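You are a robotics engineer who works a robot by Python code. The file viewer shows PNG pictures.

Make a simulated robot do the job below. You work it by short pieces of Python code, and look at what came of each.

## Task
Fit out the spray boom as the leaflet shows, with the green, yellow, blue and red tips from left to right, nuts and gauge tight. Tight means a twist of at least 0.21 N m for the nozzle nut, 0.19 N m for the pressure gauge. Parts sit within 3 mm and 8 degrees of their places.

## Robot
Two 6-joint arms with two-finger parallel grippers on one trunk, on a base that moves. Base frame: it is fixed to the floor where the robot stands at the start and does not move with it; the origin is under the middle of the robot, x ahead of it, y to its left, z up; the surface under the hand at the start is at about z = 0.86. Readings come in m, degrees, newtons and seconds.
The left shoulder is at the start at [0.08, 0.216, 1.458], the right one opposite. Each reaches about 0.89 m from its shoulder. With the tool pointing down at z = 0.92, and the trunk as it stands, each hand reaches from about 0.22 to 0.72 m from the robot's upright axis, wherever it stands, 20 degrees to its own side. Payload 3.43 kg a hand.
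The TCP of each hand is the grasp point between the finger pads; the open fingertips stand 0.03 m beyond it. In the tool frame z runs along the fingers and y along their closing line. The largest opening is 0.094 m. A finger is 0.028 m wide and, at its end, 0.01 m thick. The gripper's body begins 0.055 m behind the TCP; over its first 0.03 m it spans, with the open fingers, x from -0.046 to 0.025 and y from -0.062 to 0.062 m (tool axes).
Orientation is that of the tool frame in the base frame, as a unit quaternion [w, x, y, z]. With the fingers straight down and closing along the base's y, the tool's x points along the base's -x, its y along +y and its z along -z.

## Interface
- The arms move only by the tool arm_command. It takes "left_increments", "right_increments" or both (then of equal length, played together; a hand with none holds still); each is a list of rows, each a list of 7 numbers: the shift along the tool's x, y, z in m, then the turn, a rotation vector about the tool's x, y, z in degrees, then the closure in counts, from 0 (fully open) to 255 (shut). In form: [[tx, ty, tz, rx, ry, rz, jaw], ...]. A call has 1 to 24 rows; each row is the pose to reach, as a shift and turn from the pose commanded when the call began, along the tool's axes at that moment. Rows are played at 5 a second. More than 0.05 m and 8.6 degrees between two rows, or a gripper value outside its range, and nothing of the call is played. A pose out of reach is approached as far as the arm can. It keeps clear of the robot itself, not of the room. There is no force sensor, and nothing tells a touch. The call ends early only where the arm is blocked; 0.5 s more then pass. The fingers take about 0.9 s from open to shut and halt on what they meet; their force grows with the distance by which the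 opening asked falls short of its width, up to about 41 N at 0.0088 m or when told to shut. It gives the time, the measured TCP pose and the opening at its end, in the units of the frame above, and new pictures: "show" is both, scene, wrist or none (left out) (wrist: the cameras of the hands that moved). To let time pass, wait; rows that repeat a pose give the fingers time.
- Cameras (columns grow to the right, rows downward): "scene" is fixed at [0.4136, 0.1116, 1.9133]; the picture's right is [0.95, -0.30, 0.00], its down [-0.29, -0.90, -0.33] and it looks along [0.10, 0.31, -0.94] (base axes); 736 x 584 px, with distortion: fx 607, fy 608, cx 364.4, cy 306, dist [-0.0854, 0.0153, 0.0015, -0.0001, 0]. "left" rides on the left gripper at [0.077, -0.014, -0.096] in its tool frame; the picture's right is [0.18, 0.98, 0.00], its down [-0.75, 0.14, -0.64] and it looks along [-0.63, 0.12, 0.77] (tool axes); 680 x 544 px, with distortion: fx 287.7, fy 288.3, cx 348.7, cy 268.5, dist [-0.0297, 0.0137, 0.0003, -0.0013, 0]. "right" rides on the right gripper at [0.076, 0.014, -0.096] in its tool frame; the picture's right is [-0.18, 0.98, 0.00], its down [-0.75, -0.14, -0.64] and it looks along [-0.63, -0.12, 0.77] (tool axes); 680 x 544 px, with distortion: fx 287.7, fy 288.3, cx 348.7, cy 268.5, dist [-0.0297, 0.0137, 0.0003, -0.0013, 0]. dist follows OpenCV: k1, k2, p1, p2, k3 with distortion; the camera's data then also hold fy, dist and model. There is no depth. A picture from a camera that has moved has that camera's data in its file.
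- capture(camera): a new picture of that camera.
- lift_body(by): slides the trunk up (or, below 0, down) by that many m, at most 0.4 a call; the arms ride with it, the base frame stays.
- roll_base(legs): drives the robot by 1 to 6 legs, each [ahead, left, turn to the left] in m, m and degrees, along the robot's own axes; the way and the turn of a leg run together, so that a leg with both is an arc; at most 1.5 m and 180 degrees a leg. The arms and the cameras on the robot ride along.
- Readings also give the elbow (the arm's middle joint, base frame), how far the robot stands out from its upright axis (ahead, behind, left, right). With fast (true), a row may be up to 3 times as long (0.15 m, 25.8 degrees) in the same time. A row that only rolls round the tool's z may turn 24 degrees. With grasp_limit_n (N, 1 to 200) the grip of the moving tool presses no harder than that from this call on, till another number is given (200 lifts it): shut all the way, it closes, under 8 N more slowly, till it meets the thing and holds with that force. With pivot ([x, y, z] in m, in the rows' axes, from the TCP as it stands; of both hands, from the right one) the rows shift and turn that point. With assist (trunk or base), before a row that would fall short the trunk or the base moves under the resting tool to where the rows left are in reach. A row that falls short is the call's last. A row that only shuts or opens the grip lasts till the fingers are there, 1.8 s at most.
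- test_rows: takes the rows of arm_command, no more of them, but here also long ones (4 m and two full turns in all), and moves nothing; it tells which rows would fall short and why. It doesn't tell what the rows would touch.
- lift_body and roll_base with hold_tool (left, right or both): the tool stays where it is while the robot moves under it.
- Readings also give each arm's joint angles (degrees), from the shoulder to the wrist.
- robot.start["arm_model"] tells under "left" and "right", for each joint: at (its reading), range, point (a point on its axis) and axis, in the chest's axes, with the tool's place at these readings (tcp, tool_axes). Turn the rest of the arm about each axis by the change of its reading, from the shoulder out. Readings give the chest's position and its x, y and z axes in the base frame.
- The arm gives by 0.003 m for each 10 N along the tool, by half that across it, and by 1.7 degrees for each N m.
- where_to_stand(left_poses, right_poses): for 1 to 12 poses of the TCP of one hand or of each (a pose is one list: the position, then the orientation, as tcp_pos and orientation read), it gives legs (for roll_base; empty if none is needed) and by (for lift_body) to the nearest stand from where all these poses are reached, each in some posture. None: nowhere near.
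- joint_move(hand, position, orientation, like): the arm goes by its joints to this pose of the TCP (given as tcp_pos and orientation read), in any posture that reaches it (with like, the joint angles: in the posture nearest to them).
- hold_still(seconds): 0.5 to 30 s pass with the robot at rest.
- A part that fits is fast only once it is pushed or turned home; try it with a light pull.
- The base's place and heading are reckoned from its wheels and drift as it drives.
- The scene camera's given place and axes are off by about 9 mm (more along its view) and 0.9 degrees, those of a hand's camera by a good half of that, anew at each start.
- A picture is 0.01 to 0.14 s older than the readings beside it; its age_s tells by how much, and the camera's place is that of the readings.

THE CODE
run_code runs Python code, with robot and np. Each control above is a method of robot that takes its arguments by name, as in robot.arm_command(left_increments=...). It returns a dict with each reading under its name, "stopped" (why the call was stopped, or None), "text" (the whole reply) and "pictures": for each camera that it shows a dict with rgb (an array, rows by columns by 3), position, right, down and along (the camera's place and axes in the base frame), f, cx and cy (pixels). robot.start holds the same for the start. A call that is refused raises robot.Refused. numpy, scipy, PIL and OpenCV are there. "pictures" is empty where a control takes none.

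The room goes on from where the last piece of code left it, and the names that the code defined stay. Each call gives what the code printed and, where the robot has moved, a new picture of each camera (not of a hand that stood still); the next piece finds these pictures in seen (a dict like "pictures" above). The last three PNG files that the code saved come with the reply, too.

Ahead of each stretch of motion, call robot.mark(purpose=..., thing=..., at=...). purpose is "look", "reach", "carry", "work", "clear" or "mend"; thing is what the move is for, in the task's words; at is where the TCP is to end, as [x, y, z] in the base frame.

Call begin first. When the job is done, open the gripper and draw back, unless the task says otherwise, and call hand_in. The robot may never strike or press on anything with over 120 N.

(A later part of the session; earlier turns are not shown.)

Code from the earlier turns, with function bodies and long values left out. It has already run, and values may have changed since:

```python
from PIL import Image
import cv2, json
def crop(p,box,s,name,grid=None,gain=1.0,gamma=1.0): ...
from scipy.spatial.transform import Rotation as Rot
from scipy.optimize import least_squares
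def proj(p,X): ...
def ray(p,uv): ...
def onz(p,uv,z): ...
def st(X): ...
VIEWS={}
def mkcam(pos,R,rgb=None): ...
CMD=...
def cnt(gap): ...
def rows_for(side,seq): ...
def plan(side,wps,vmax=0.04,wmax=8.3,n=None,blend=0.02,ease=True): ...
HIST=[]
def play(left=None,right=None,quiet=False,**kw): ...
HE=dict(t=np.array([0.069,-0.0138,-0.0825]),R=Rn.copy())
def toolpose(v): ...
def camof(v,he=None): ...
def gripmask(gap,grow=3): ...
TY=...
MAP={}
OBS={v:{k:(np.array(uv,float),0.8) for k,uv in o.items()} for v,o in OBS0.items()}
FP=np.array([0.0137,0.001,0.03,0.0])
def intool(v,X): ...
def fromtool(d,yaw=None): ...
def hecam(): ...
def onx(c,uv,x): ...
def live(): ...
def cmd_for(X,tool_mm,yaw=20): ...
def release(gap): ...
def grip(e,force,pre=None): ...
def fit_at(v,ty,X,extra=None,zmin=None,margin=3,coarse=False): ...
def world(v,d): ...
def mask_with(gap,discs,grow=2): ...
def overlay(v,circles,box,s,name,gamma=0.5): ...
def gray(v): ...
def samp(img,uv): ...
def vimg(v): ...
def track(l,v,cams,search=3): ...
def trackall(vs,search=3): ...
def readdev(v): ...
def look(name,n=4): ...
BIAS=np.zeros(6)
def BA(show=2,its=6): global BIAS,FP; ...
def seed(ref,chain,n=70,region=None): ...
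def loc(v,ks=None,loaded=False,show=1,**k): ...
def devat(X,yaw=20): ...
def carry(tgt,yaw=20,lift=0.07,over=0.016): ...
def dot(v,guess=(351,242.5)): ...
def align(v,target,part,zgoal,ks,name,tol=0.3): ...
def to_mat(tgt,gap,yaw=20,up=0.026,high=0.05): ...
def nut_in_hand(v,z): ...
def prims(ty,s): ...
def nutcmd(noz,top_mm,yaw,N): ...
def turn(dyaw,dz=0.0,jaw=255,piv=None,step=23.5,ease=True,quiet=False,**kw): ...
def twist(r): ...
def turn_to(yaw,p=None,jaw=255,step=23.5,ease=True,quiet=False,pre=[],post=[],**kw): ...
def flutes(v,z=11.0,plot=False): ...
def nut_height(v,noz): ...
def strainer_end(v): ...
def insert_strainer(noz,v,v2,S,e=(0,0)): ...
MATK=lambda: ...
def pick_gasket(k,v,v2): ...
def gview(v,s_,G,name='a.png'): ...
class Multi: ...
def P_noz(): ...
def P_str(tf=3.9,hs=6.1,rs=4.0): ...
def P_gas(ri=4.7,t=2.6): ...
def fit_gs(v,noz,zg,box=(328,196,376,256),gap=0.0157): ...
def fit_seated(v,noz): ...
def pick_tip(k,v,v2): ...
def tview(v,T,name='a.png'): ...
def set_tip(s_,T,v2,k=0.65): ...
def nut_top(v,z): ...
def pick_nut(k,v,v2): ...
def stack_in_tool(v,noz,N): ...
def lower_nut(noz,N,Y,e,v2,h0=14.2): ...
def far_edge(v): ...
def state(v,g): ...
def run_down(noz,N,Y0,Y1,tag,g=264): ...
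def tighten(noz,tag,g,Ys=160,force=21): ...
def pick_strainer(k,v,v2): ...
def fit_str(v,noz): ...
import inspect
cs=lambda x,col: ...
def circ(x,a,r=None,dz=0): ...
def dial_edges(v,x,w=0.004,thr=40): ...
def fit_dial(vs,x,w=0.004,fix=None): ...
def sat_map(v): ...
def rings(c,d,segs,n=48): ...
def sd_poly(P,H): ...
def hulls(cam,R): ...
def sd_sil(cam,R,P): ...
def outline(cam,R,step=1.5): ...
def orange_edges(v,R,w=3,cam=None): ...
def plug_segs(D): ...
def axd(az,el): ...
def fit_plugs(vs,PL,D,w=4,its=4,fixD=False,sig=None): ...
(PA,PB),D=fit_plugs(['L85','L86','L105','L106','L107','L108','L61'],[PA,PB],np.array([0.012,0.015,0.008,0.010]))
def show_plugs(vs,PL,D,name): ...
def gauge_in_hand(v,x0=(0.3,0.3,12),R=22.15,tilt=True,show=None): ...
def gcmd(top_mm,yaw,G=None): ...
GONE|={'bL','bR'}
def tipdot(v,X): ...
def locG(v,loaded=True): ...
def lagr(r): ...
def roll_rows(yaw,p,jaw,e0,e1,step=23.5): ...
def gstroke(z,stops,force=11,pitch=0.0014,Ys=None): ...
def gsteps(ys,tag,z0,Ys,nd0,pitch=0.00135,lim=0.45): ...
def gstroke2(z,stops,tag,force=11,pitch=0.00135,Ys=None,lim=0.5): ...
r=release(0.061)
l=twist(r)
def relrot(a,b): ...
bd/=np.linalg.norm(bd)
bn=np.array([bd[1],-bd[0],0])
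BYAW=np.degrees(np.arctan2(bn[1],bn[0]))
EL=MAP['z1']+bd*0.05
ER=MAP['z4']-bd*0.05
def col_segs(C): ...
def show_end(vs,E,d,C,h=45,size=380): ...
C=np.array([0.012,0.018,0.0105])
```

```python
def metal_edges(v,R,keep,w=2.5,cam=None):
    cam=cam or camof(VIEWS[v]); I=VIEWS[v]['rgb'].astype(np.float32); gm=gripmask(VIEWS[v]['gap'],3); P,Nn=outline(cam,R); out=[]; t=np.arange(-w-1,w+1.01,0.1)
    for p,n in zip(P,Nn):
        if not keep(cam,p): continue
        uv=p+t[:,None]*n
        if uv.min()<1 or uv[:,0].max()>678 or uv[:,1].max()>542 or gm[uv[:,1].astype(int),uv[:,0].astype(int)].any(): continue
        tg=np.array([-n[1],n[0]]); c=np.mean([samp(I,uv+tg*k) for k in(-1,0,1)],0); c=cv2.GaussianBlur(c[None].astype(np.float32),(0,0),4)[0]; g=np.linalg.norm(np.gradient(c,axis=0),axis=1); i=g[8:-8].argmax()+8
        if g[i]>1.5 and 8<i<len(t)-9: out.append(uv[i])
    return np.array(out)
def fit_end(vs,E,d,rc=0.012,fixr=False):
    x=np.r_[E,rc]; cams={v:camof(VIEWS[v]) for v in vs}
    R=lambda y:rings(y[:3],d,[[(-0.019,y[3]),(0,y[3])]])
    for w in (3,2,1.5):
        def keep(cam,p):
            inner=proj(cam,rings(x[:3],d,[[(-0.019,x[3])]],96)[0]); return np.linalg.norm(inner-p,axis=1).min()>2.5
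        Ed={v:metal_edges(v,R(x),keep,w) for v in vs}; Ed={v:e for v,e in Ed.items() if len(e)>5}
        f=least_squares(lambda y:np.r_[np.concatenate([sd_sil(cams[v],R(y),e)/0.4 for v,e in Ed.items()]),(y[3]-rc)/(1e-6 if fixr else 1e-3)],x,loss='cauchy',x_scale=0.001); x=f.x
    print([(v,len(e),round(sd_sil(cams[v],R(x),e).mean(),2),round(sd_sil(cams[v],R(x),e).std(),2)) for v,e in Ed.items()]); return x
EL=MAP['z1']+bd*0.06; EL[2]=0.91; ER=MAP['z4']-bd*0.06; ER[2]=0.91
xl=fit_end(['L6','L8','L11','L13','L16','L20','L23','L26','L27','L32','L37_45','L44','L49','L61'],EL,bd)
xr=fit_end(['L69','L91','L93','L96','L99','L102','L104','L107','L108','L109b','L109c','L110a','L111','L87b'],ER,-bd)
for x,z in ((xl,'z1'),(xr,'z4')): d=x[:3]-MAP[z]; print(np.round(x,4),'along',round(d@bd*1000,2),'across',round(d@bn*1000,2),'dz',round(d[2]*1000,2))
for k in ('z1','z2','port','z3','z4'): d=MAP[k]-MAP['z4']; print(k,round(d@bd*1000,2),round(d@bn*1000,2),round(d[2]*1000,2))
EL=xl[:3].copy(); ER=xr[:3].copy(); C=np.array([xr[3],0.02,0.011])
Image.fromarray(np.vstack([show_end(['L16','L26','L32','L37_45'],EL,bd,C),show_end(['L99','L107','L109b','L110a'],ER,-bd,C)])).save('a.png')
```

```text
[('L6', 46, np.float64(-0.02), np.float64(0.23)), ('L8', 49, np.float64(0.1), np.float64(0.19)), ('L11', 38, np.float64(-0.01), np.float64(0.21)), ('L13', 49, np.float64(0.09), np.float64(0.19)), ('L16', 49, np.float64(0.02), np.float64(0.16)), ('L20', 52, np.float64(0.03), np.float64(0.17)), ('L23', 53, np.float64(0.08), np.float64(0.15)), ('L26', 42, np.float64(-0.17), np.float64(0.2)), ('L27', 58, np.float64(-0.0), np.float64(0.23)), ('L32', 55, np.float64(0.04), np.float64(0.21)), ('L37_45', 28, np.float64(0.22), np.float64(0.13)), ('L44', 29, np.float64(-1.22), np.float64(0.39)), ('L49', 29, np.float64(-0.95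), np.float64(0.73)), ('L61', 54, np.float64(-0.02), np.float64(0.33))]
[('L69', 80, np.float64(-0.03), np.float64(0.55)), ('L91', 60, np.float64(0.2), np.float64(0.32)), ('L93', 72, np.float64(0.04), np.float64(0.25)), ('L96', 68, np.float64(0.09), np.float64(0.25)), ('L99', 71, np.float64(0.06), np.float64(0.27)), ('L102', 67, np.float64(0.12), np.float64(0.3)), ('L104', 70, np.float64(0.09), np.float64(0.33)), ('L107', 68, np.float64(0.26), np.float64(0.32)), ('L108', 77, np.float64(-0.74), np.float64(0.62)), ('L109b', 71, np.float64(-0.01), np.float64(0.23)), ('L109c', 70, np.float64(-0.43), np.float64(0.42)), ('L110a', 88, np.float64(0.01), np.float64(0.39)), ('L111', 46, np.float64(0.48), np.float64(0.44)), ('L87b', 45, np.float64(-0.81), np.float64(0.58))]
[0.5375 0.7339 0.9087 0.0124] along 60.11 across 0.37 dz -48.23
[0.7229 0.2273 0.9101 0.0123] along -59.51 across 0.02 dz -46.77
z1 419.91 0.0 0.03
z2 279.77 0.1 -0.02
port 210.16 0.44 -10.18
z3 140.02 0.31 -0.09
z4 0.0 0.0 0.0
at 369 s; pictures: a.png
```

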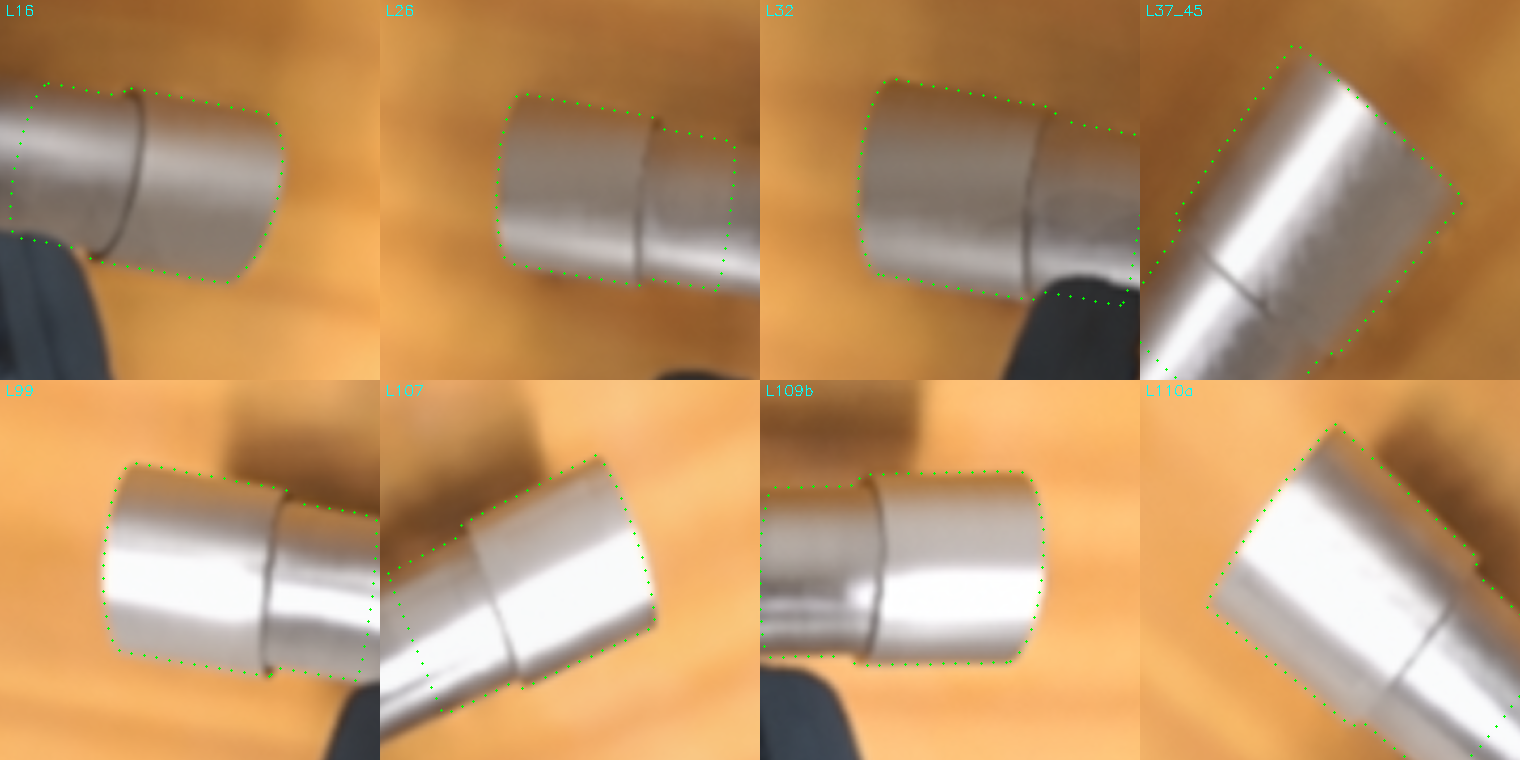

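```python
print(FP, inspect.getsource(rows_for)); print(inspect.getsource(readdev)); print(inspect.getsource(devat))
EL=MAP['z1']+bd*0.06; EL[2]=0.9091; ER=MAP['z4']-bd*0.06; ER[2]=0.9091
YL,YR=BYAW-90,BYAW+90
for nm,E,d,y in (('L',EL,bd,YL),('R',ER,-bd,YR)):
    p=E+d*0.042+[0,0,0.021]; c=CMD['left']; ys=np.linspace(c['yaw'],y,4)[1:]
    sq=[(c['p']+[0,0,0.03],ys[0],0),(p+[0,0,0.05],ys[1],0),(p+[0,0,0.02],y,0),(p,y,0),(p-d*0.028,y,0)]
    print(nm,p,np.linalg.norm(p[:2]-[0.166,0.321])); print(robot.test_rows(left_increments=rows_for('left',sq))['text'][:700])
```

```text
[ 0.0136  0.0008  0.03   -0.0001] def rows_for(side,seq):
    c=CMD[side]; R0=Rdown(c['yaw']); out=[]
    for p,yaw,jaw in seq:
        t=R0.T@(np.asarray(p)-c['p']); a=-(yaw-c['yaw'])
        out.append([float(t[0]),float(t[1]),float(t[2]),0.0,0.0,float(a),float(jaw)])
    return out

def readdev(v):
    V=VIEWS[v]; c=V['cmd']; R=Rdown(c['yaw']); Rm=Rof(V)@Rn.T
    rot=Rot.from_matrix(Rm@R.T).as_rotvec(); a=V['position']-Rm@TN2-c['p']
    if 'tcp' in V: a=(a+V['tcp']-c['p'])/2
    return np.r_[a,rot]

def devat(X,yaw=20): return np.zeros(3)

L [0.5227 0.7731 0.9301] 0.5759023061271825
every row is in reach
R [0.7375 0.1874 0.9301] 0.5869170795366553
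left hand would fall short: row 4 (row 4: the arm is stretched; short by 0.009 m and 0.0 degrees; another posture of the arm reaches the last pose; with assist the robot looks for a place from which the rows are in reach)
at 369 s; pictures: scene
```

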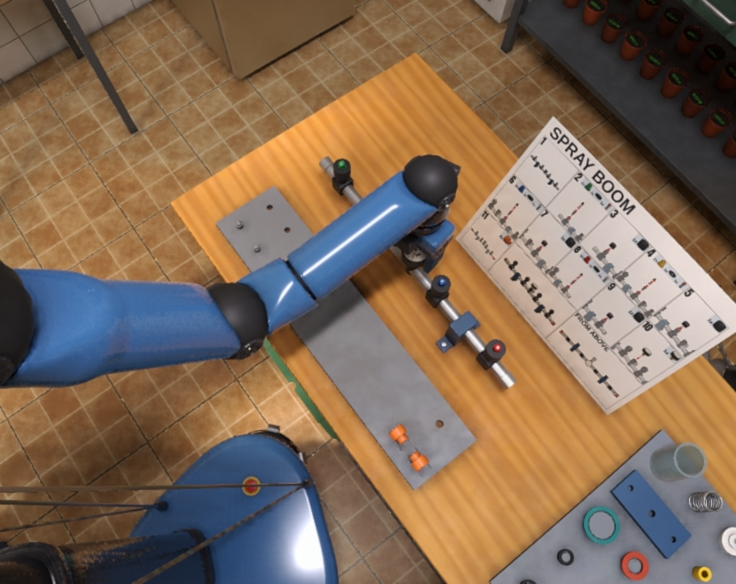

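```python
PX=-13.6; PZ=21.0
shA=PA[:3].copy(); shA[2]=0.886
tA=shA-fromtool([PX,0.15,PZ],YL); print(tA)
robot.mark(purpose='reach',thing='end plug',at=list(tA))
c=CMD['left']; a=c['p']+[0,0,0.038]; b=tA+[0,0,0.062]; m=a+(b-a)*0.35; m[2]=a[2]
r=play(plan('left',[(a,None,None),(m,c['yaw']+(YL-c['yaw'])*0.35,None),(b,YL,cnt(0.042))],vmax=0.04,blend=0.025))
r0=r; r=robot.lift_body(by=-0.05); print(r['text'])
```

```text
[0.5148 0.2166 0.907 ]
t=372.6 cmd=[0.5148 0.2166 0.969 ] yaw=-69.9 meas-cmd mm=[1.5 2.7 0.3] rot=[ 0.13  0.19 -0.19] gap=0.047 q=[-16.5, 1.6, 0.0, 101.9, -0.1, -103.7, -53.7] chest=1.4966
t: 374.2
left_tcp_pos: [0.5152, 0.2192, 0.9186]
left_orientation: [-0.002, 0.574, 0.819, 0.0]
left_finger_gap: 0.0438
left_joint angles: [-16.5, 1.6, 0.0, 101.8, -0.1, -103.6, -53.7]
left_elbow: [0.2089, 0.3072, 1.0859]
right_tcp_pos: [0.6125, -0.1709, 0.9896]
right_orientation: [0.0, 0.173, 0.985, 0.001]
right_finger_gap: 0.0939
right_joint angles: [7.8, 16.8, 0.0, 94.9, 0.1, -111.6, 12.3]
right_elbow: [0.3041, -0.1275, 1.1102]
trunk travel left (down, up): [-0.779, 0.061]
robot x, y, heading: [0.0861, 0.1056, 0.1]
stands out: [0.574, 0.403, 0.375, 0.374]
chest position: [0.0868, 0.1043, 1.4473]
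chest axes: [[1.0, 0.0017, -0.0004], [-0.0017, 1.0, 0.0001], [0.0004, -0.0001, 1.0]]
at 374 s; pictures: scene, right, left
```

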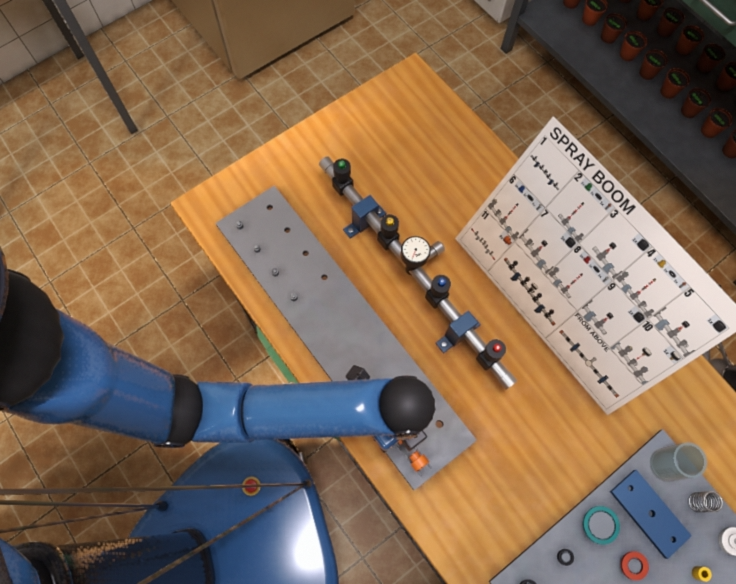

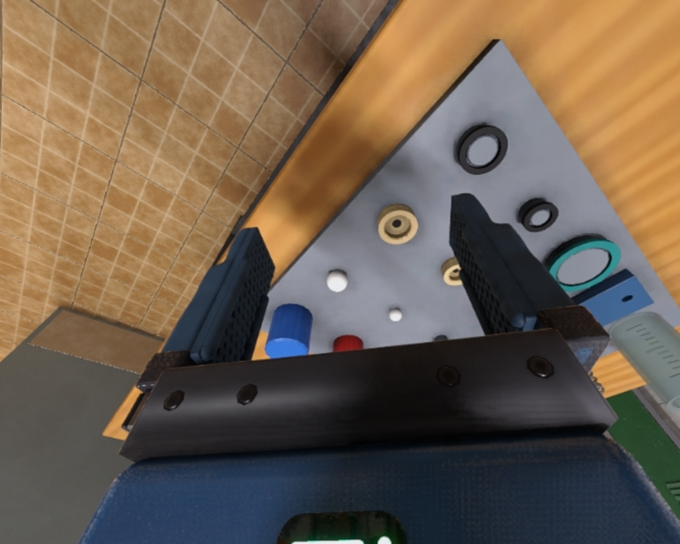

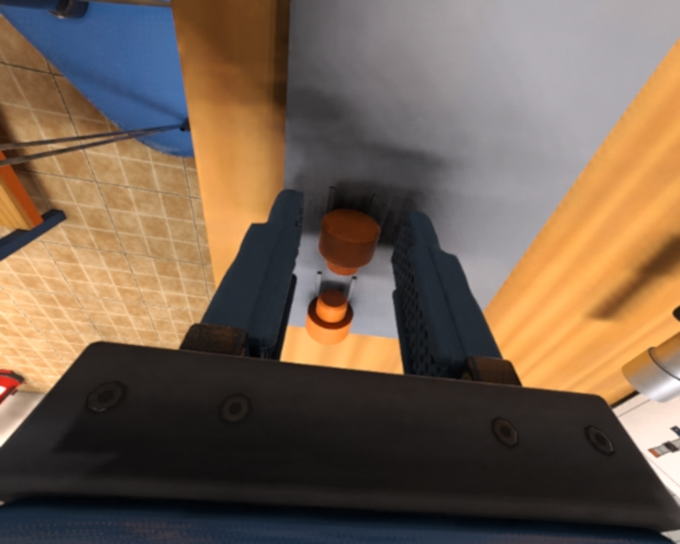

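```python
CMD['left']['p']=CMD['left']['p']-[0,0,0.05]; CMD['right']['p']=np.array(CMD['right']['p'])-[0,0,0.05]
HIST.append((dict(CMD['left']),{k:v for k,v in r.items() if k!='pictures'}))
look('L126',8); VIEWS['L126']['dev']=readdev('L126')-np.r_[BIAS]; VIEWS['L126']['sig']=(0.003,np.radians(0.3)); print(VIEWS['L126']['dev'][:3]*1000)
PA[4]=PB[4]=0
(PA,PB),D=fit_plugs(['L105','L106','L112','L113','L126','L114','L85'],[PA,PB],D,w=3,sig=[.01,.01,.002,.02,.01])
for p in (PA,PB): print(np.round(p[:3],4),np.round(st(p[:3]),4),np.degrees(p[3:]))
print(D*1000, intool('L126',PA[:3]))
def show_pl(vs,PL,D,name,h=60):
    ims=[]
    for v,i in vs:
        c=camof(VIEWS[v]); p=PL[i]; u=proj(c,p[None,:3])[0]; s=500/(2*h); b=(u[0]-h,u[1]-h,u[0]+h,u[1]+h); im=cv2.resize(crop(VIEWS[v],b,s,None,None,gamma=0.6),(500,500))
        for q in outline(c,rings(p[:3],axd(p[3],p[4]),plug_segs(D)),3)[0]: cv2.circle(im,(int((q[0]-b[0])*s),int((q[1]-b[1])*s)),1,(0,255,0),-1)
        ims.append(im)
    Image.fromarray(np.hstack(ims)).save(name)
show_pl([('L126',0),('L126',1),('L112',1)],[PA,PB],D,'a.png')
```

```text
[ 0.1684  1.3722 -0.1039]
L105 0 223 0.12 0.93
L106 0 223 0.12 0.67
L112 1 143 -0.27 0.87
L113 1 145 -0.19 0.8
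L126 0 136 -0.12 1.04
L126 1 67 -0.07 0.7
L114 0 37 -0.31 0.44
L114 1 33 -0.69 0.61
L85 0 27 -0.46 0.72
L85 1 35 -0.05 0.57
[0.5198 0.2033 0.8857] [0.5577 0.0211 0.8857] [-70.8615  -1.5988]
[0.5346 0.1607 0.8857] [ 0.5577 -0.024   0.8857] [110.9565  -0.6376]
[13.696  15.97    8.2853 10.281 ] [-15.5748  -0.4132  33.1386]
at 374 s; pictures: a.png
```

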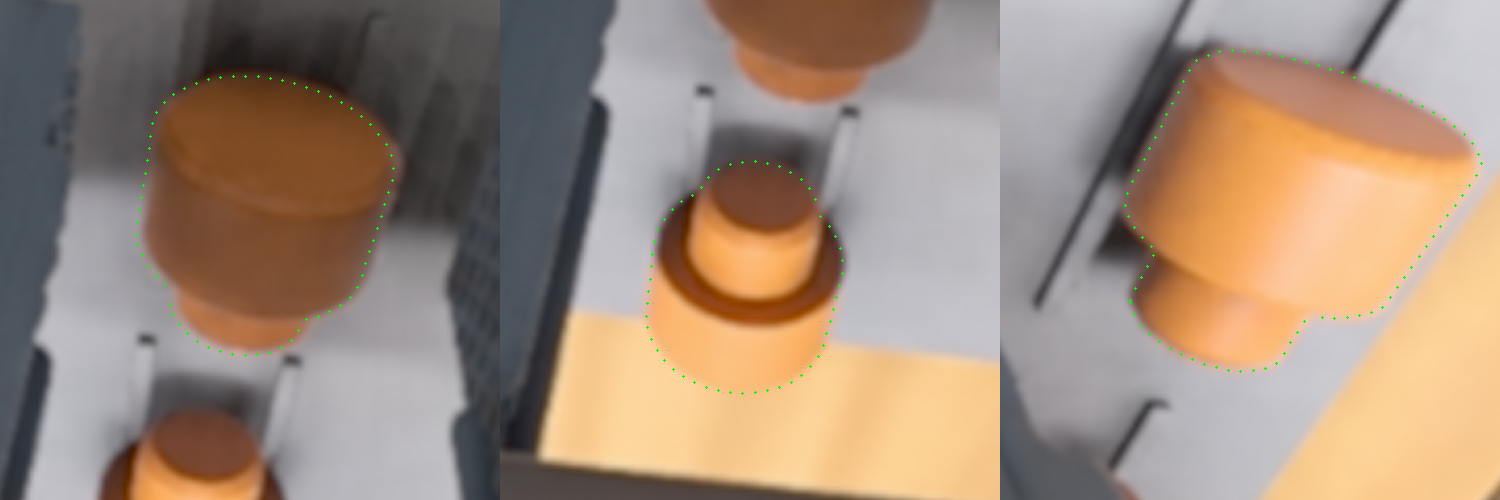

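```python
def plug_in_hand(v,x0,fixz=None,w=3,tilt=0.02,name='a.png',D_=None):
    """shoulder centre in tool mm, spigot pointing along -x; az, el in degrees"""
    D_=D if D_ is None else D_; c=hecam(); x=np.r_[x0,0,0][:5].astype(float); x00=x.copy()
    R=lambda y:rings(y[:3]/1000,axd(np.pi+np.radians(y[3]),np.radians(y[4])),plug_segs(D_))
    for it in range(4):
        E=orange_edges(v,R(x),w,cam=c); w=max(1.5,w*0.7)
        f=least_squares(lambda y:np.r_[sd_sil(c,R(y),E)/0.4,y[3:]/np.degrees(tilt),(y[2]-fixz)/0.2 if fixz is not None else (y[2]-x00[2])/3],x,loss='soft_l1'); x=f.x
    print(v,'plug',np.round(x,2),'n',len(E),'rms',round(sd_sil(c,R(x),E).std(),2))
    u=proj(c,x[None,:3]/1000)[0]; b=(u[0]-55,u[1]-65,u[0]+55,u[1]+45); s=7; im=crop(VIEWS[v],b,s,None,10,gamma=0.6)
    for q in outline(c,R(x),3)[0]: cv2.circle(im,(int((q[0]-b[0])*s),int((q[1]-b[1])*s)),1,(0,255,0),-1)
    for q in E: cv2.circle(im,(int((q[0]-b[0])*s),int((q[1]-b[1])*s)),1,(0,128,255),-1)
    if name: Image.fromarray(im).save(name)
    return x
x=plug_in_hand('L126',intool('L126',PA[:3]),fixz=33.1,name=None)
e=np.array([(x[0]-PX)*0.6,(x[1]-0.15)*0.7,0]); p=CMD['left']['p']+fromtool(e)
r=play([(p-[0,0,d],YL,cnt(0.042)) for d in (0.005,0.0105,0.0121)]); look('L127',6); print(VIEWS['L127']['dev'][:3]*2000)
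x=plug_in_hand('L127',[PX,0,21],fixz=21.0)
```

```text
L126 plug [-15.4    0.21  33.56  -0.18   2.53] n 129 rms 0.29
t=375.7 cmd=[0.5152 0.2156 0.9069] yaw=-69.9 meas-cmd mm=[-0.4  2.4 -0.6] rot=[ 0.03 -0.16 -0.19] gap=0.0462 q=[-16.7, 1.2, 0.0, 100.0, -0.1, -101.0, -53.5] chest=1.4473
[-0.3788  2.0982 -0.3401]
L127 plug [-14.58   0.61  21.33  -0.75   2.47] n 126 rms 0.45
at 376 s; pictures: scene, left, a.png
```

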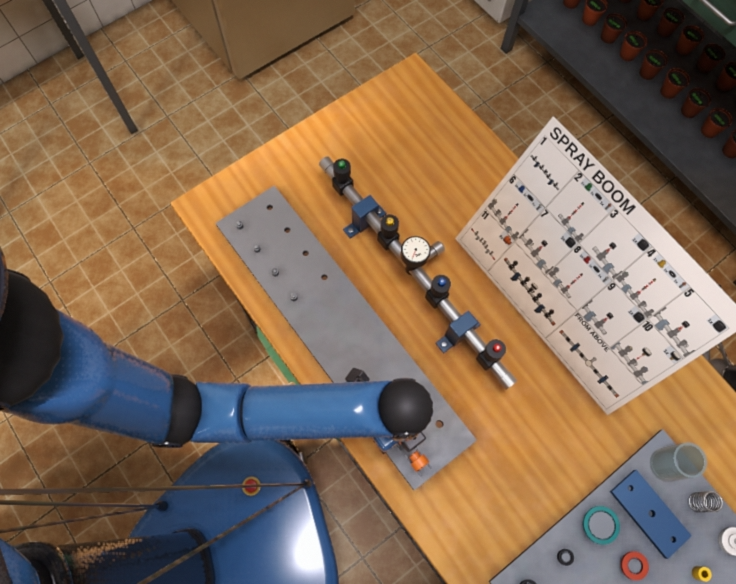

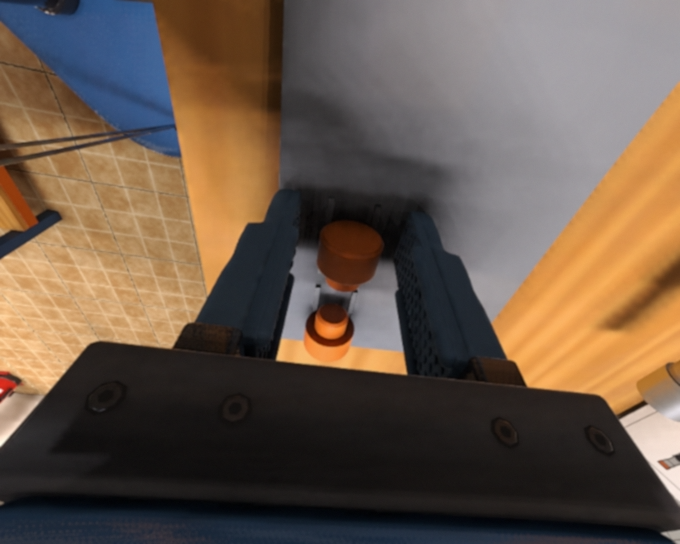

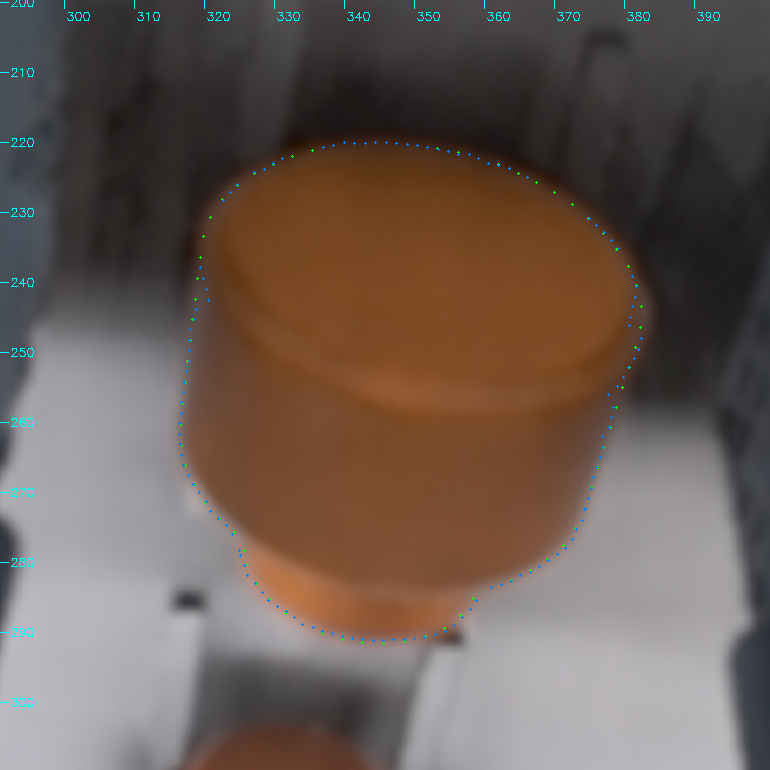

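```python
r=grip(np.array([-0.7,0.35,0]),28); look('L128',8); print(VIEWS['L128']['dev'][:3]*2000)
Ph=plug_in_hand('L128',[PX,0.15,21],fixz=21.1)
```

```text
t=376.8 cmd=[0.5158 0.2151 0.9069] yaw=-69.9 meas-cmd mm=[-0.5  2.8 -0.1] rot=[ 0.03 -0.16 -0.19] gap=0.0265 q=[-16.6, 1.3, 0.0, 100.0, -0.1, -101.1, -53.5] chest=1.4474
[-0.4467  2.5325  0.1622]
L128 plug [-14.32   0.15  21.93   0.26   0.65] n 48 rms 0.21
at 377 s; pictures: scene, left, a.png
```

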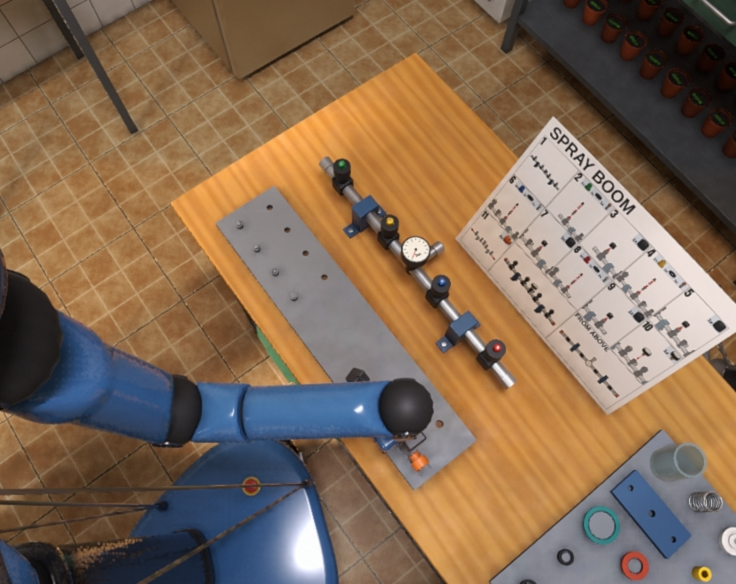

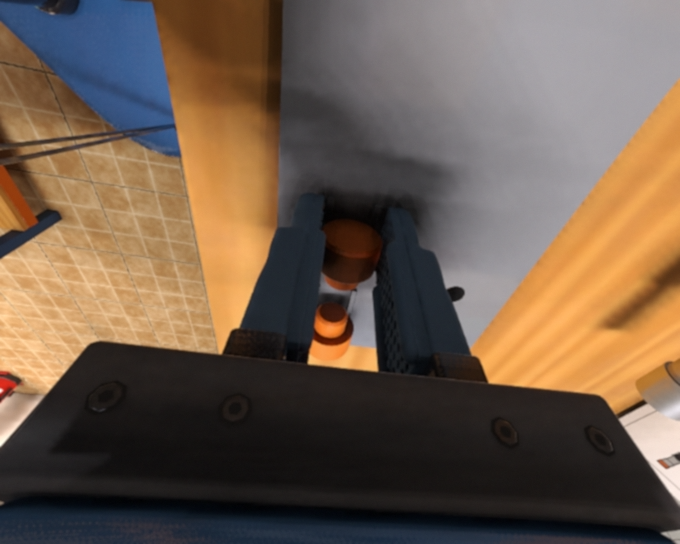

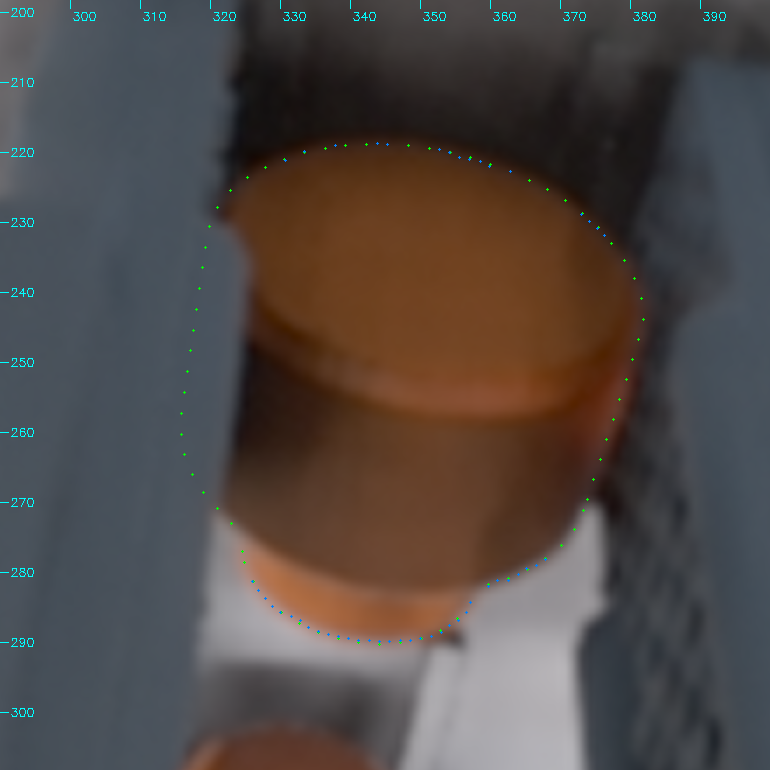

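```python
CMD['left']['p']=CMD['left']['p']+[-0.0003,0.0021,0]
Ph=np.array([-14.2,0.15,21.5]); LS=10.3
def pcmd(E,d,gap,yaw,P=None): P=Ph if P is None else P; return E+d*(gap+LS)/1000-fromtool(P,yaw)   # gap: spigot's end to the pipe's face, mm
tgt=pcmd(EL,bd,14,YL); p0=CMD['left']['p'].copy()
w1=p0+[0,0,0.04]; w2=tgt-bn*0.105-bd*0.02; w2[2]=0.947; w3=tgt+bd*0.008-bn*0.025+[0,0,0.005]
c=dict(CMD['left']); CMD['left']=dict(c,p=p0+[0,0,0.004]); s=plan('left',[(w1,None,None),(w2,None,None),(w3,None,None),(tgt+bd*0.003,None,None)],vmax=0.04,blend=0.04); CMD['left']=c
sq=[(p0+[0,0,0.004],YL,255)]+s+[(tgt+bd*0.0008,YL,255),(tgt,YL,255)]
for q in sq: d=q[0]-EL; print(round(d@bn*1000),round(d@bd*1000),round(q[0][2],3),end=' | ')
print(len(sq)); print(robot.test_rows(left_increments=rows_for('left',sq[:24]))['text'][:300])
```

```text
-198 -477 0.911 | -198 -477 0.93 | -194 -453 0.946 | -186 -415 0.947 | -179 -376 0.947 | -172 -338 0.947 | -165 -300 0.947 | -158 -262 0.947 | -151 -224 0.947 | -144 -186 0.947 | -136 -148 0.947 | -129 -110 0.947 | -122 -72 0.947 | -115 -34 0.947 | -104 3 0.946 | -76 28 0.943 | -40 41 0.938 | -13 44 0.933 | 0 41 0.931 | 0 39 0.931 | 0 38 0.931 | 21
every row is in reach
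at 377 s; pictures: scene
```

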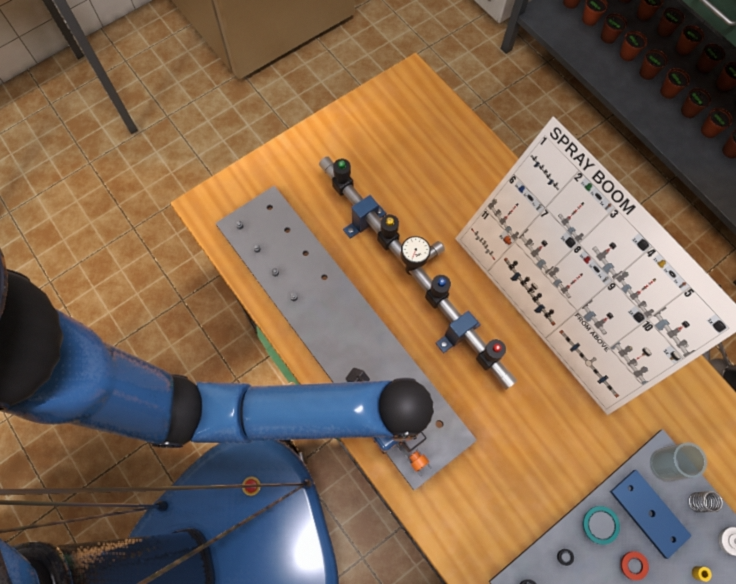

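```python
robot.mark(purpose='carry',thing='end plug',at=list(tgt))
r=play(sq); look('L129',8); print(VIEWS['L129']['dev'][:3]*2000, intool('L129',EL))
def end_overlay(v,Et,P,name='a.png',box=(295,205,400,335),s=8,gamma=0.7,rb=8.6):
    c=hecam(); im=crop(VIEWS[v],box,s,None,10,gamma=gamma); f=lambda q:(int(round((q[0]-box[0])*s)),int(round((q[1]-box[1])*s)))
    for q in outline(c,rings(P/1000,np.array([-1.,0,0]),plug_segs(D)),3)[0]: cv2.circle(im,f(q),1,(255,0,255),-1)
    for r_ in (12.35,rb):
        for q in proj(c,rings(Et/1000,np.array([1.,0,0]),[[(0,r_/1000)]])[0]): cv2.circle(im,f(q),1,(0,255,0),-1)
    if name: Image.fromarray(im).save(name)
    return im
end_overlay('L129',intool('L129',EL),Ph);
```

```text
t=381.2 cmd=[0.5238 0.7698 0.9306] yaw=-69.9 meas-cmd mm=[-1.4  0.4  1.6] rot=[ 0.03 -0.16 -0.19] gap=0.0264 q=[51.5, 39.1, 0.0, 48.1, 0.1, -86.9, -121.6] chest=1.4473
[-0.8723  0.5007  1.5399] [-38.8961   0.4651  22.2512]
at 381 s; pictures: scene, left, a.png
```

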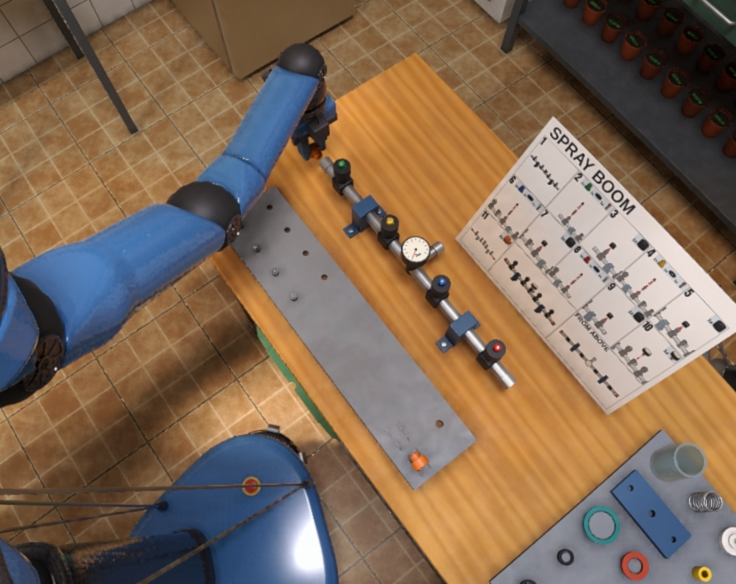

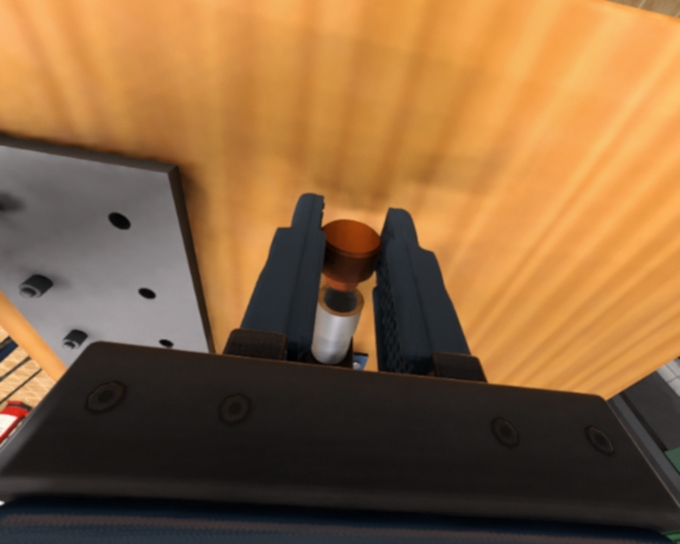

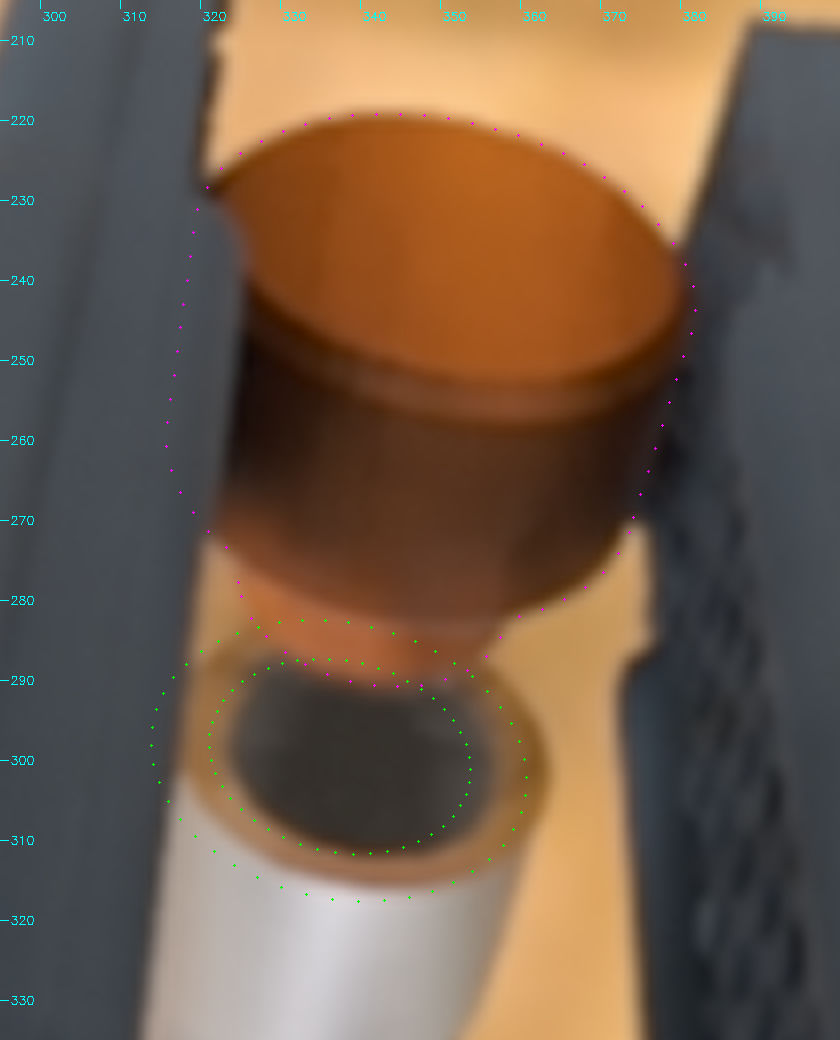

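```python
def ring_fit(v,X,nrm,r,sign,w=0.002,cam=None,mask=None,chan=None,free_r=True,thr=8):
    """fit a circle (plane through X, normal nrm); sign +1: dark inside"""
    cam=cam or camof(VIEWS[v]); I=VIEWS[v]['rgb'].astype(np.float32); gm=gripmask(VIEWS[v]['gap'],1); nrm=np.asarray(nrm,float)
    a=np.cross(nrm,[0.3,0.5,0.1]); a/=np.linalg.norm(a); b=np.cross(nrm,a); X=np.array(X,float); o=cam['position']
    for it in range(3):
        E=[]; rs=np.linspace(r-w,r+w,61)
        for t in np.radians(np.arange(0,360,6)):
            uv=proj(cam,X+np.outer(rs,a*np.cos(t)+b*np.sin(t)))
            if uv.min()<1 or uv[:,0].max()>678 or uv[:,1].max()>542 or gm[uv[:,1].astype(int),uv[:,0].astype(int)].any(): continue
            if mask is not None and mask(uv): continue
            s=samp(I,uv); s=s.mean(1) if chan is None else s@chan; g=sign*np.gradient(cv2.GaussianBlur(s[None].astype(np.float32),(0,0),2)[0]); i=g[3:-3].argmax()+3
            if sign*(s[i:].mean()-s[:i].mean())>thr: E.append(uv[i])
        E=np.array(E); d=ray(cam,E); P=o+d*(((X-o)@nrm)/(d@nrm))[:,None]; Q=np.c_[(P-X)@a,(P-X)@b]*1000
        f=least_squares(lambda y:np.r_[(np.linalg.norm(Q-y[:2],axis=1)-y[2])/0.15,(y[2]-r*1000)/(2 if free_r else 0.001)],[0,0,r*1000],loss='cauchy'); X=X+(a*f.x[0]+b*f.x[1])/1000; r=f.x[2]/1000; w=max(0.0012,w*0.7)
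    return X,r,len(E),np.std(f.fun[:-1])*0.15
for k in ('o2','w2','o1'):
    h='h'+k; MAP[h]=np.r_[MAP[k][:2],0.872]; TY[h]='hole'; GONE.add(h)
    for v in ('L78','L89','L90','L94','L95','L100','L101','L129'):
        c=camof(VIEWS[v]); u=proj(c,MAP[h][None])[0]
        if not(15<u[0]<665 and 15<u[1]<345) or gripmask(VIEWS[v]['gap'],9)[int(u[1]),int(u[0])]: continue
        if k=='w2' and v in('L78','L89','L90'): continue
        try: X,r_,n,e=ring_fit(v,MAP[h],[0,0,1],0.0062,+1,0.003)
        except Exception as ex: print(h,v,ex); continue
        print(h,v,np.round((X-MAP[h])*1000,2),round(r_*1000,2),n,round(e,2))
        if n>40 and e<0.3: OBS[v][h]=(proj(c,X[None])[0],0.25)
VIEWS['L129']['sig']=(0.0015,np.radians(0.15))
BA(1); print(intool('L129',EL))
c=hecam(); Hs=hulls(c,rings(Ph/1000,np.array([-1.,0,0]),plug_segs(D))); pm=lambda uv:min(sd_poly(uv,H).min() for H in Hs)<1.0
Et=intool('L129',EL)
for dx in (-1,0,1):
    X,r_,n,e=ring_fit('L129',(Et+[dx,1.5,0])/1000,[1.,0,0],0.0087,+1,0.002,cam=c,mask=pm,chan=np.array([1.,0,0])); print(np.round(X*1000,2),round(r_*1000,2),n,round(e,2))
```

```text
ho2 L78 [-0.28 -1.67  0.  ] 5.49 60 0.24
ho2 L89 [-0.19 -0.91  0.  ] 5.6 60 0.19
ho2 L90 [-0.09 -0.78  0.  ] 5.61 60 0.15
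ho2 L100 [-0.77 -0.37  0.  ] 5.56 60 0.16
ho2 L129 [1.39 1.98 0.  ] 5.67 60 0.17
hw2 L129 [1.17 2.27 0.  ] 5.37 60 0.31
ho1 L89 [-0.8   0.14  0.  ] 5.7 60 0.15
ho1 L90 [-0.74  0.25  0.  ] 5.64 60 0.13
ho1 L94 [-1.28 -0.6   0.  ] 5.43 60 0.25
ho1 L100 [-0.9   0.64  0.  ] 5.52 60 0.19
ho1 L101 [-1.63  1.12  0.  ] 5.56 60 0.18
cost 1565 HE [ 69.42 -12.24 -82.17] [ 0.54 -0.25  0.27] bias [-0.   0.4  0. ] [ 0.06  0.03 -0.01]
  L129 [1. 0.] dev [-0.67  0.13  1.23] [ 0.05 -0.16 -0.07]
[-38.8528   0.7129  22.7386]
[-39.85   2.03  23.42] 9.0 47 0.33
[-38.85   1.9   22.45] 8.9 47 0.31
[-37.85   1.76  21.45] 8.82 47 0.33
at 381 s; pictures: none, as the robot has not moved
```

```python
off=fromtool([0,1.35,0.45],YL)
robot.mark(purpose='work',thing='end plug',at=list(pcmd(EL,bd,-LS,YL)))
r=play([(pcmd(EL,bd,g_,YL)+off,YL,255) for g_ in (10,5.5,3.6,3)]); look('L130',8); print(VIEWS['L130']['dev'][:3]*2000)
def bore(v,Et,P):
    c=hecam(); Hs=hulls(c,rings(P/1000,np.array([-1.,0,0]),plug_segs(D))); pm=lambda uv:min(sd_poly(uv[25:],H).min() for H in Hs)<0.5
    X,r_,n,e=ring_fit(v,Et/1000,[1.,0,0],0.0089,+1,0.0016,cam=c,mask=pm,chan=np.array([1.,0,0]),free_r=False); print('bore',np.round(X*1000,2),n,round(e,2)); return X*1000
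Et=np.array([Ph[0]-LS-3,0.3,21.6])
try: Et=bore('L130',Et,Ph)
except Exception as ex: print(ex)
end_overlay('L130',Et,Ph,rb=8.9);
```

```text
t=382.4 cmd=[0.5288 0.7599 0.9302] yaw=-69.9 meas-cmd mm=[-0.1 -0.7  1.6] rot=[ 0.03 -0.16 -0.19] gap=0.0264 q=[50.4, 38.0, 0.0, 50.0, 0.1, -87.9, -120.5] chest=1.4473
[-0.3582  0.0068  2.1806]
bore [-27.5    1.51  20.58] 31 0.61
at 382 s; pictures: scene, left, a.png
```

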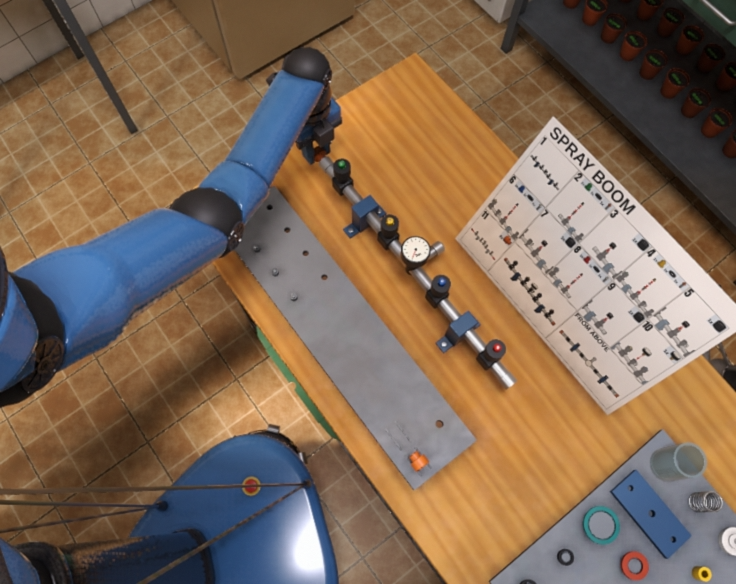

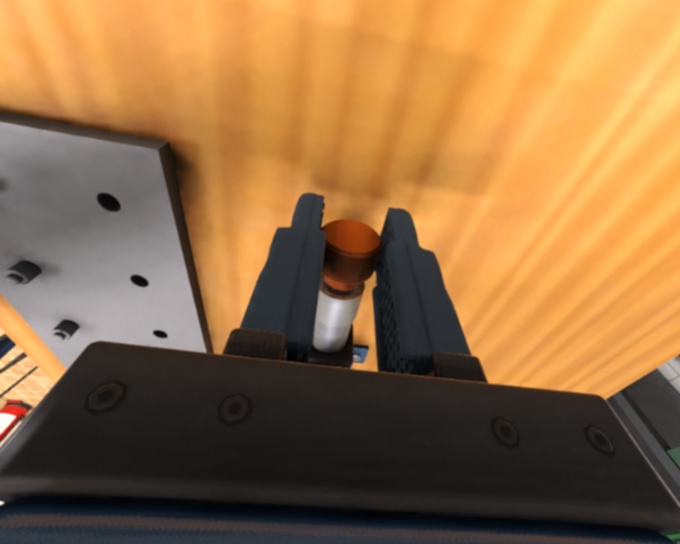

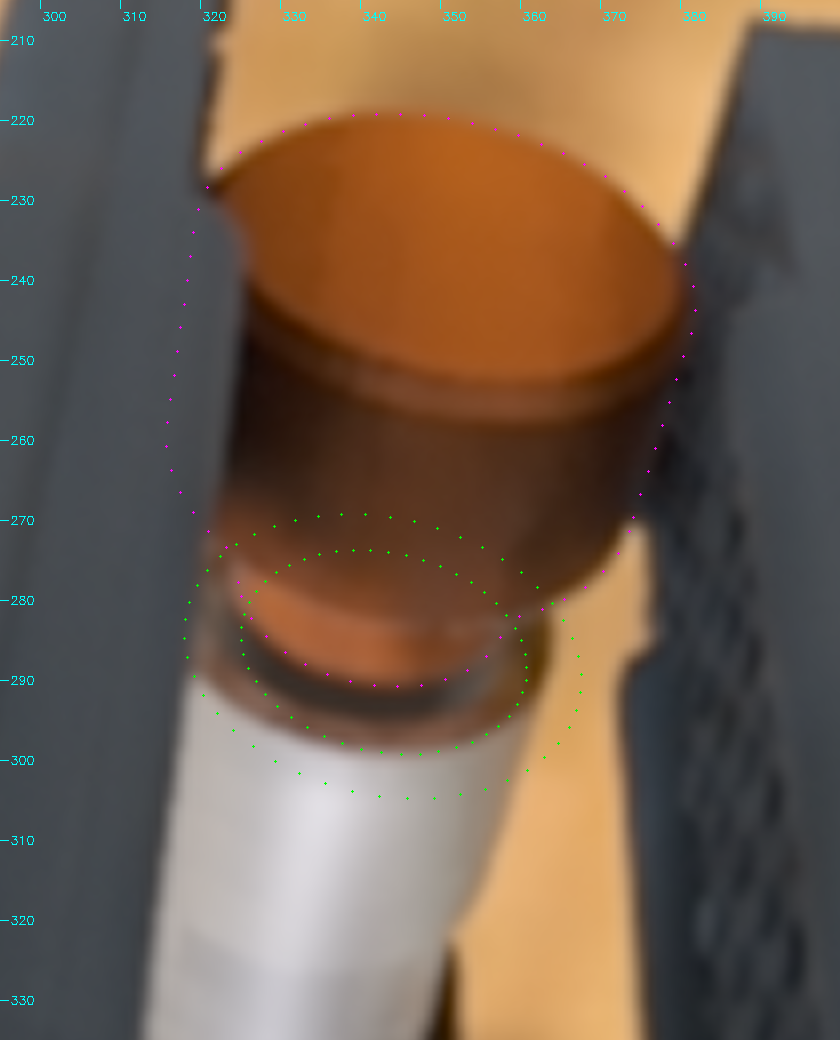

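```python
def rim(v,Et,P,r=0.0121):
    c=hecam(); I=VIEWS[v]['rgb'].astype(np.float32); X=np.array(Et,float); o=c['position']*1000; gm=gripmask(VIEWS[v]['gap'],1); r=r*1000
    for w in (2.5,1.5,1.2):
        E=[]; rs=np.linspace(r-w,r+w,61)
        for t in np.radians(np.arange(-55,85,3)):
            uv=proj(c,(X+np.outer(rs,[0,np.sin(t),-np.cos(t)]))/1000)
            if gm[uv[:,1].astype(int),uv[:,0].astype(int)].any(): continue
            s=samp(I,uv).mean(1); g=np.gradient(cv2.GaussianBlur(s[None].astype(np.float32),(0,0),2)[0]); i=g[3:-3].argmax()+3
            if s[i:].mean()-s[:i].mean()>15: E.append(uv[i])
        E=np.array(E); d=ray(c,E); Pp=o+d*((X[0]-o[0])/d[:,0])[:,None]
        f=least_squares(lambda y:(np.linalg.norm(Pp[:,1:]-y,axis=1)-r)/0.15,X[1:],loss='cauchy'); X[1:]=f.x
    print(v,'rim',np.round(X,2),len(E),round(np.std(f.fun)*.15,2)); return X
a=rim('L129',[-38.85,1.9,22.45],Ph); b=rim('L130',[-27.85,0.4,23],Ph)
for h in ('ho2','hw2','ho1'):
    for v in ('L129','L130'):
        try:
            X,r_,n,e=ring_fit(v,MAP[h],[0,0,1],0.0056,+1,0.003); print(h,v,np.round((X-MAP[h])*1000,2),round(r_*1000,2),n,round(e,2))
            if h!='hw2' and n>40 and e<0.45: OBS[v][h]=(proj(camof(VIEWS[v]),X[None])[0],0.3)
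        except Exception as ex: print(h,v,ex)
VIEWS['L130']['sig']=(0.0015,np.radians(0.15)); seed('L129',['L130'],60); trackall(['L130'],4); BA(2)
print(MAP['ho2'],intool('L129',EL),intool('L130',EL))
```

```text
L129 rim [-38.85   2.2   22.97] 44 0.27
L130 rim [-27.85   0.17  23.91] 43 0.27
ho2 L129 [-0.02 -0.02  0.  ] 5.73 60 0.18
ho2 L130 [-0.21  0.78  0.  ] 5.67 60 0.19
hw2 L129 [0.84 1.53 0.  ] 5.35 60 0.28
hw2 L130 [0.34 2.54 0.  ] 5.3 60 0.25
ho1 L129 OpenCV(4.12.0) /io/opencv/modules/calib3d/src/undistort.dispatch.cpp:347: error: (-215:Assertion failed) CV_IS_MAT(_src) && CV_IS_MAT(_dst) && (_src->rows == 1 || _src->cols == 1) && (_dst->rows == 1 || _dst->cols == 1) && _src->cols + _src->rows - 1 == _dst->rows + _dst->cols - 1 && (CV_MAT_TYPE(_src->type) == CV_32FC2 || CV_MAT_TYPE(_src->type) == CV_64FC2) && (CV_MAT_TYPE(_dst->type) == CV_32FC2 || CV_MAT_TYPE(_dst->type) == CV_64FC2) in function 'cvUndistortPointsInternal'

ho1 L130 OpenCV(4.12.0) /io/opencv/modules/calib3d/src/undistort.dispatch.cpp:347: error: (-215:Assertion failed) CV_IS_MAT(_src) && CV_IS_MAT(_dst) && (_src->rows == 1 || _src->cols == 1) && (_dst->rows == 1 || _dst->cols == 1) && _src->cols + _src->rows - 1 == _dst->rows + _dst->cols - 1 && (CV_MAT_TYPE(_src->type) == CV_32FC2 || CV_MAT_TYPE(_src->type) == CV_64FC2) && (CV_MAT_TYPE(_dst->type) == CV_32FC2 || CV_MAT_TYPE(_dst->type) == CV_64FC2) in function 'cvUndistortPointsInternal'

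seeded 33
cost 1594 HE [ 69.42 -12.24 -82.19] [ 0.54 -0.25  0.27] bias [-0.   0.4  0. ] [ 0.06  0.03 -0.01]
  L129 [30.   0.3] dev [-0.62 -0.26  1.06] [ 0.03 -0.15 -0.08]
  L130 [30.   0.6] dev [0.04 0.   1.77] [ 0.01 -0.15 -0.09]
[0.4147 0.689  0.8707] [-38.4572   0.8196  22.5762] [-27.4728  -1.254   22.8385]
at 382 s; pictures: none, as the robot has not moved
```

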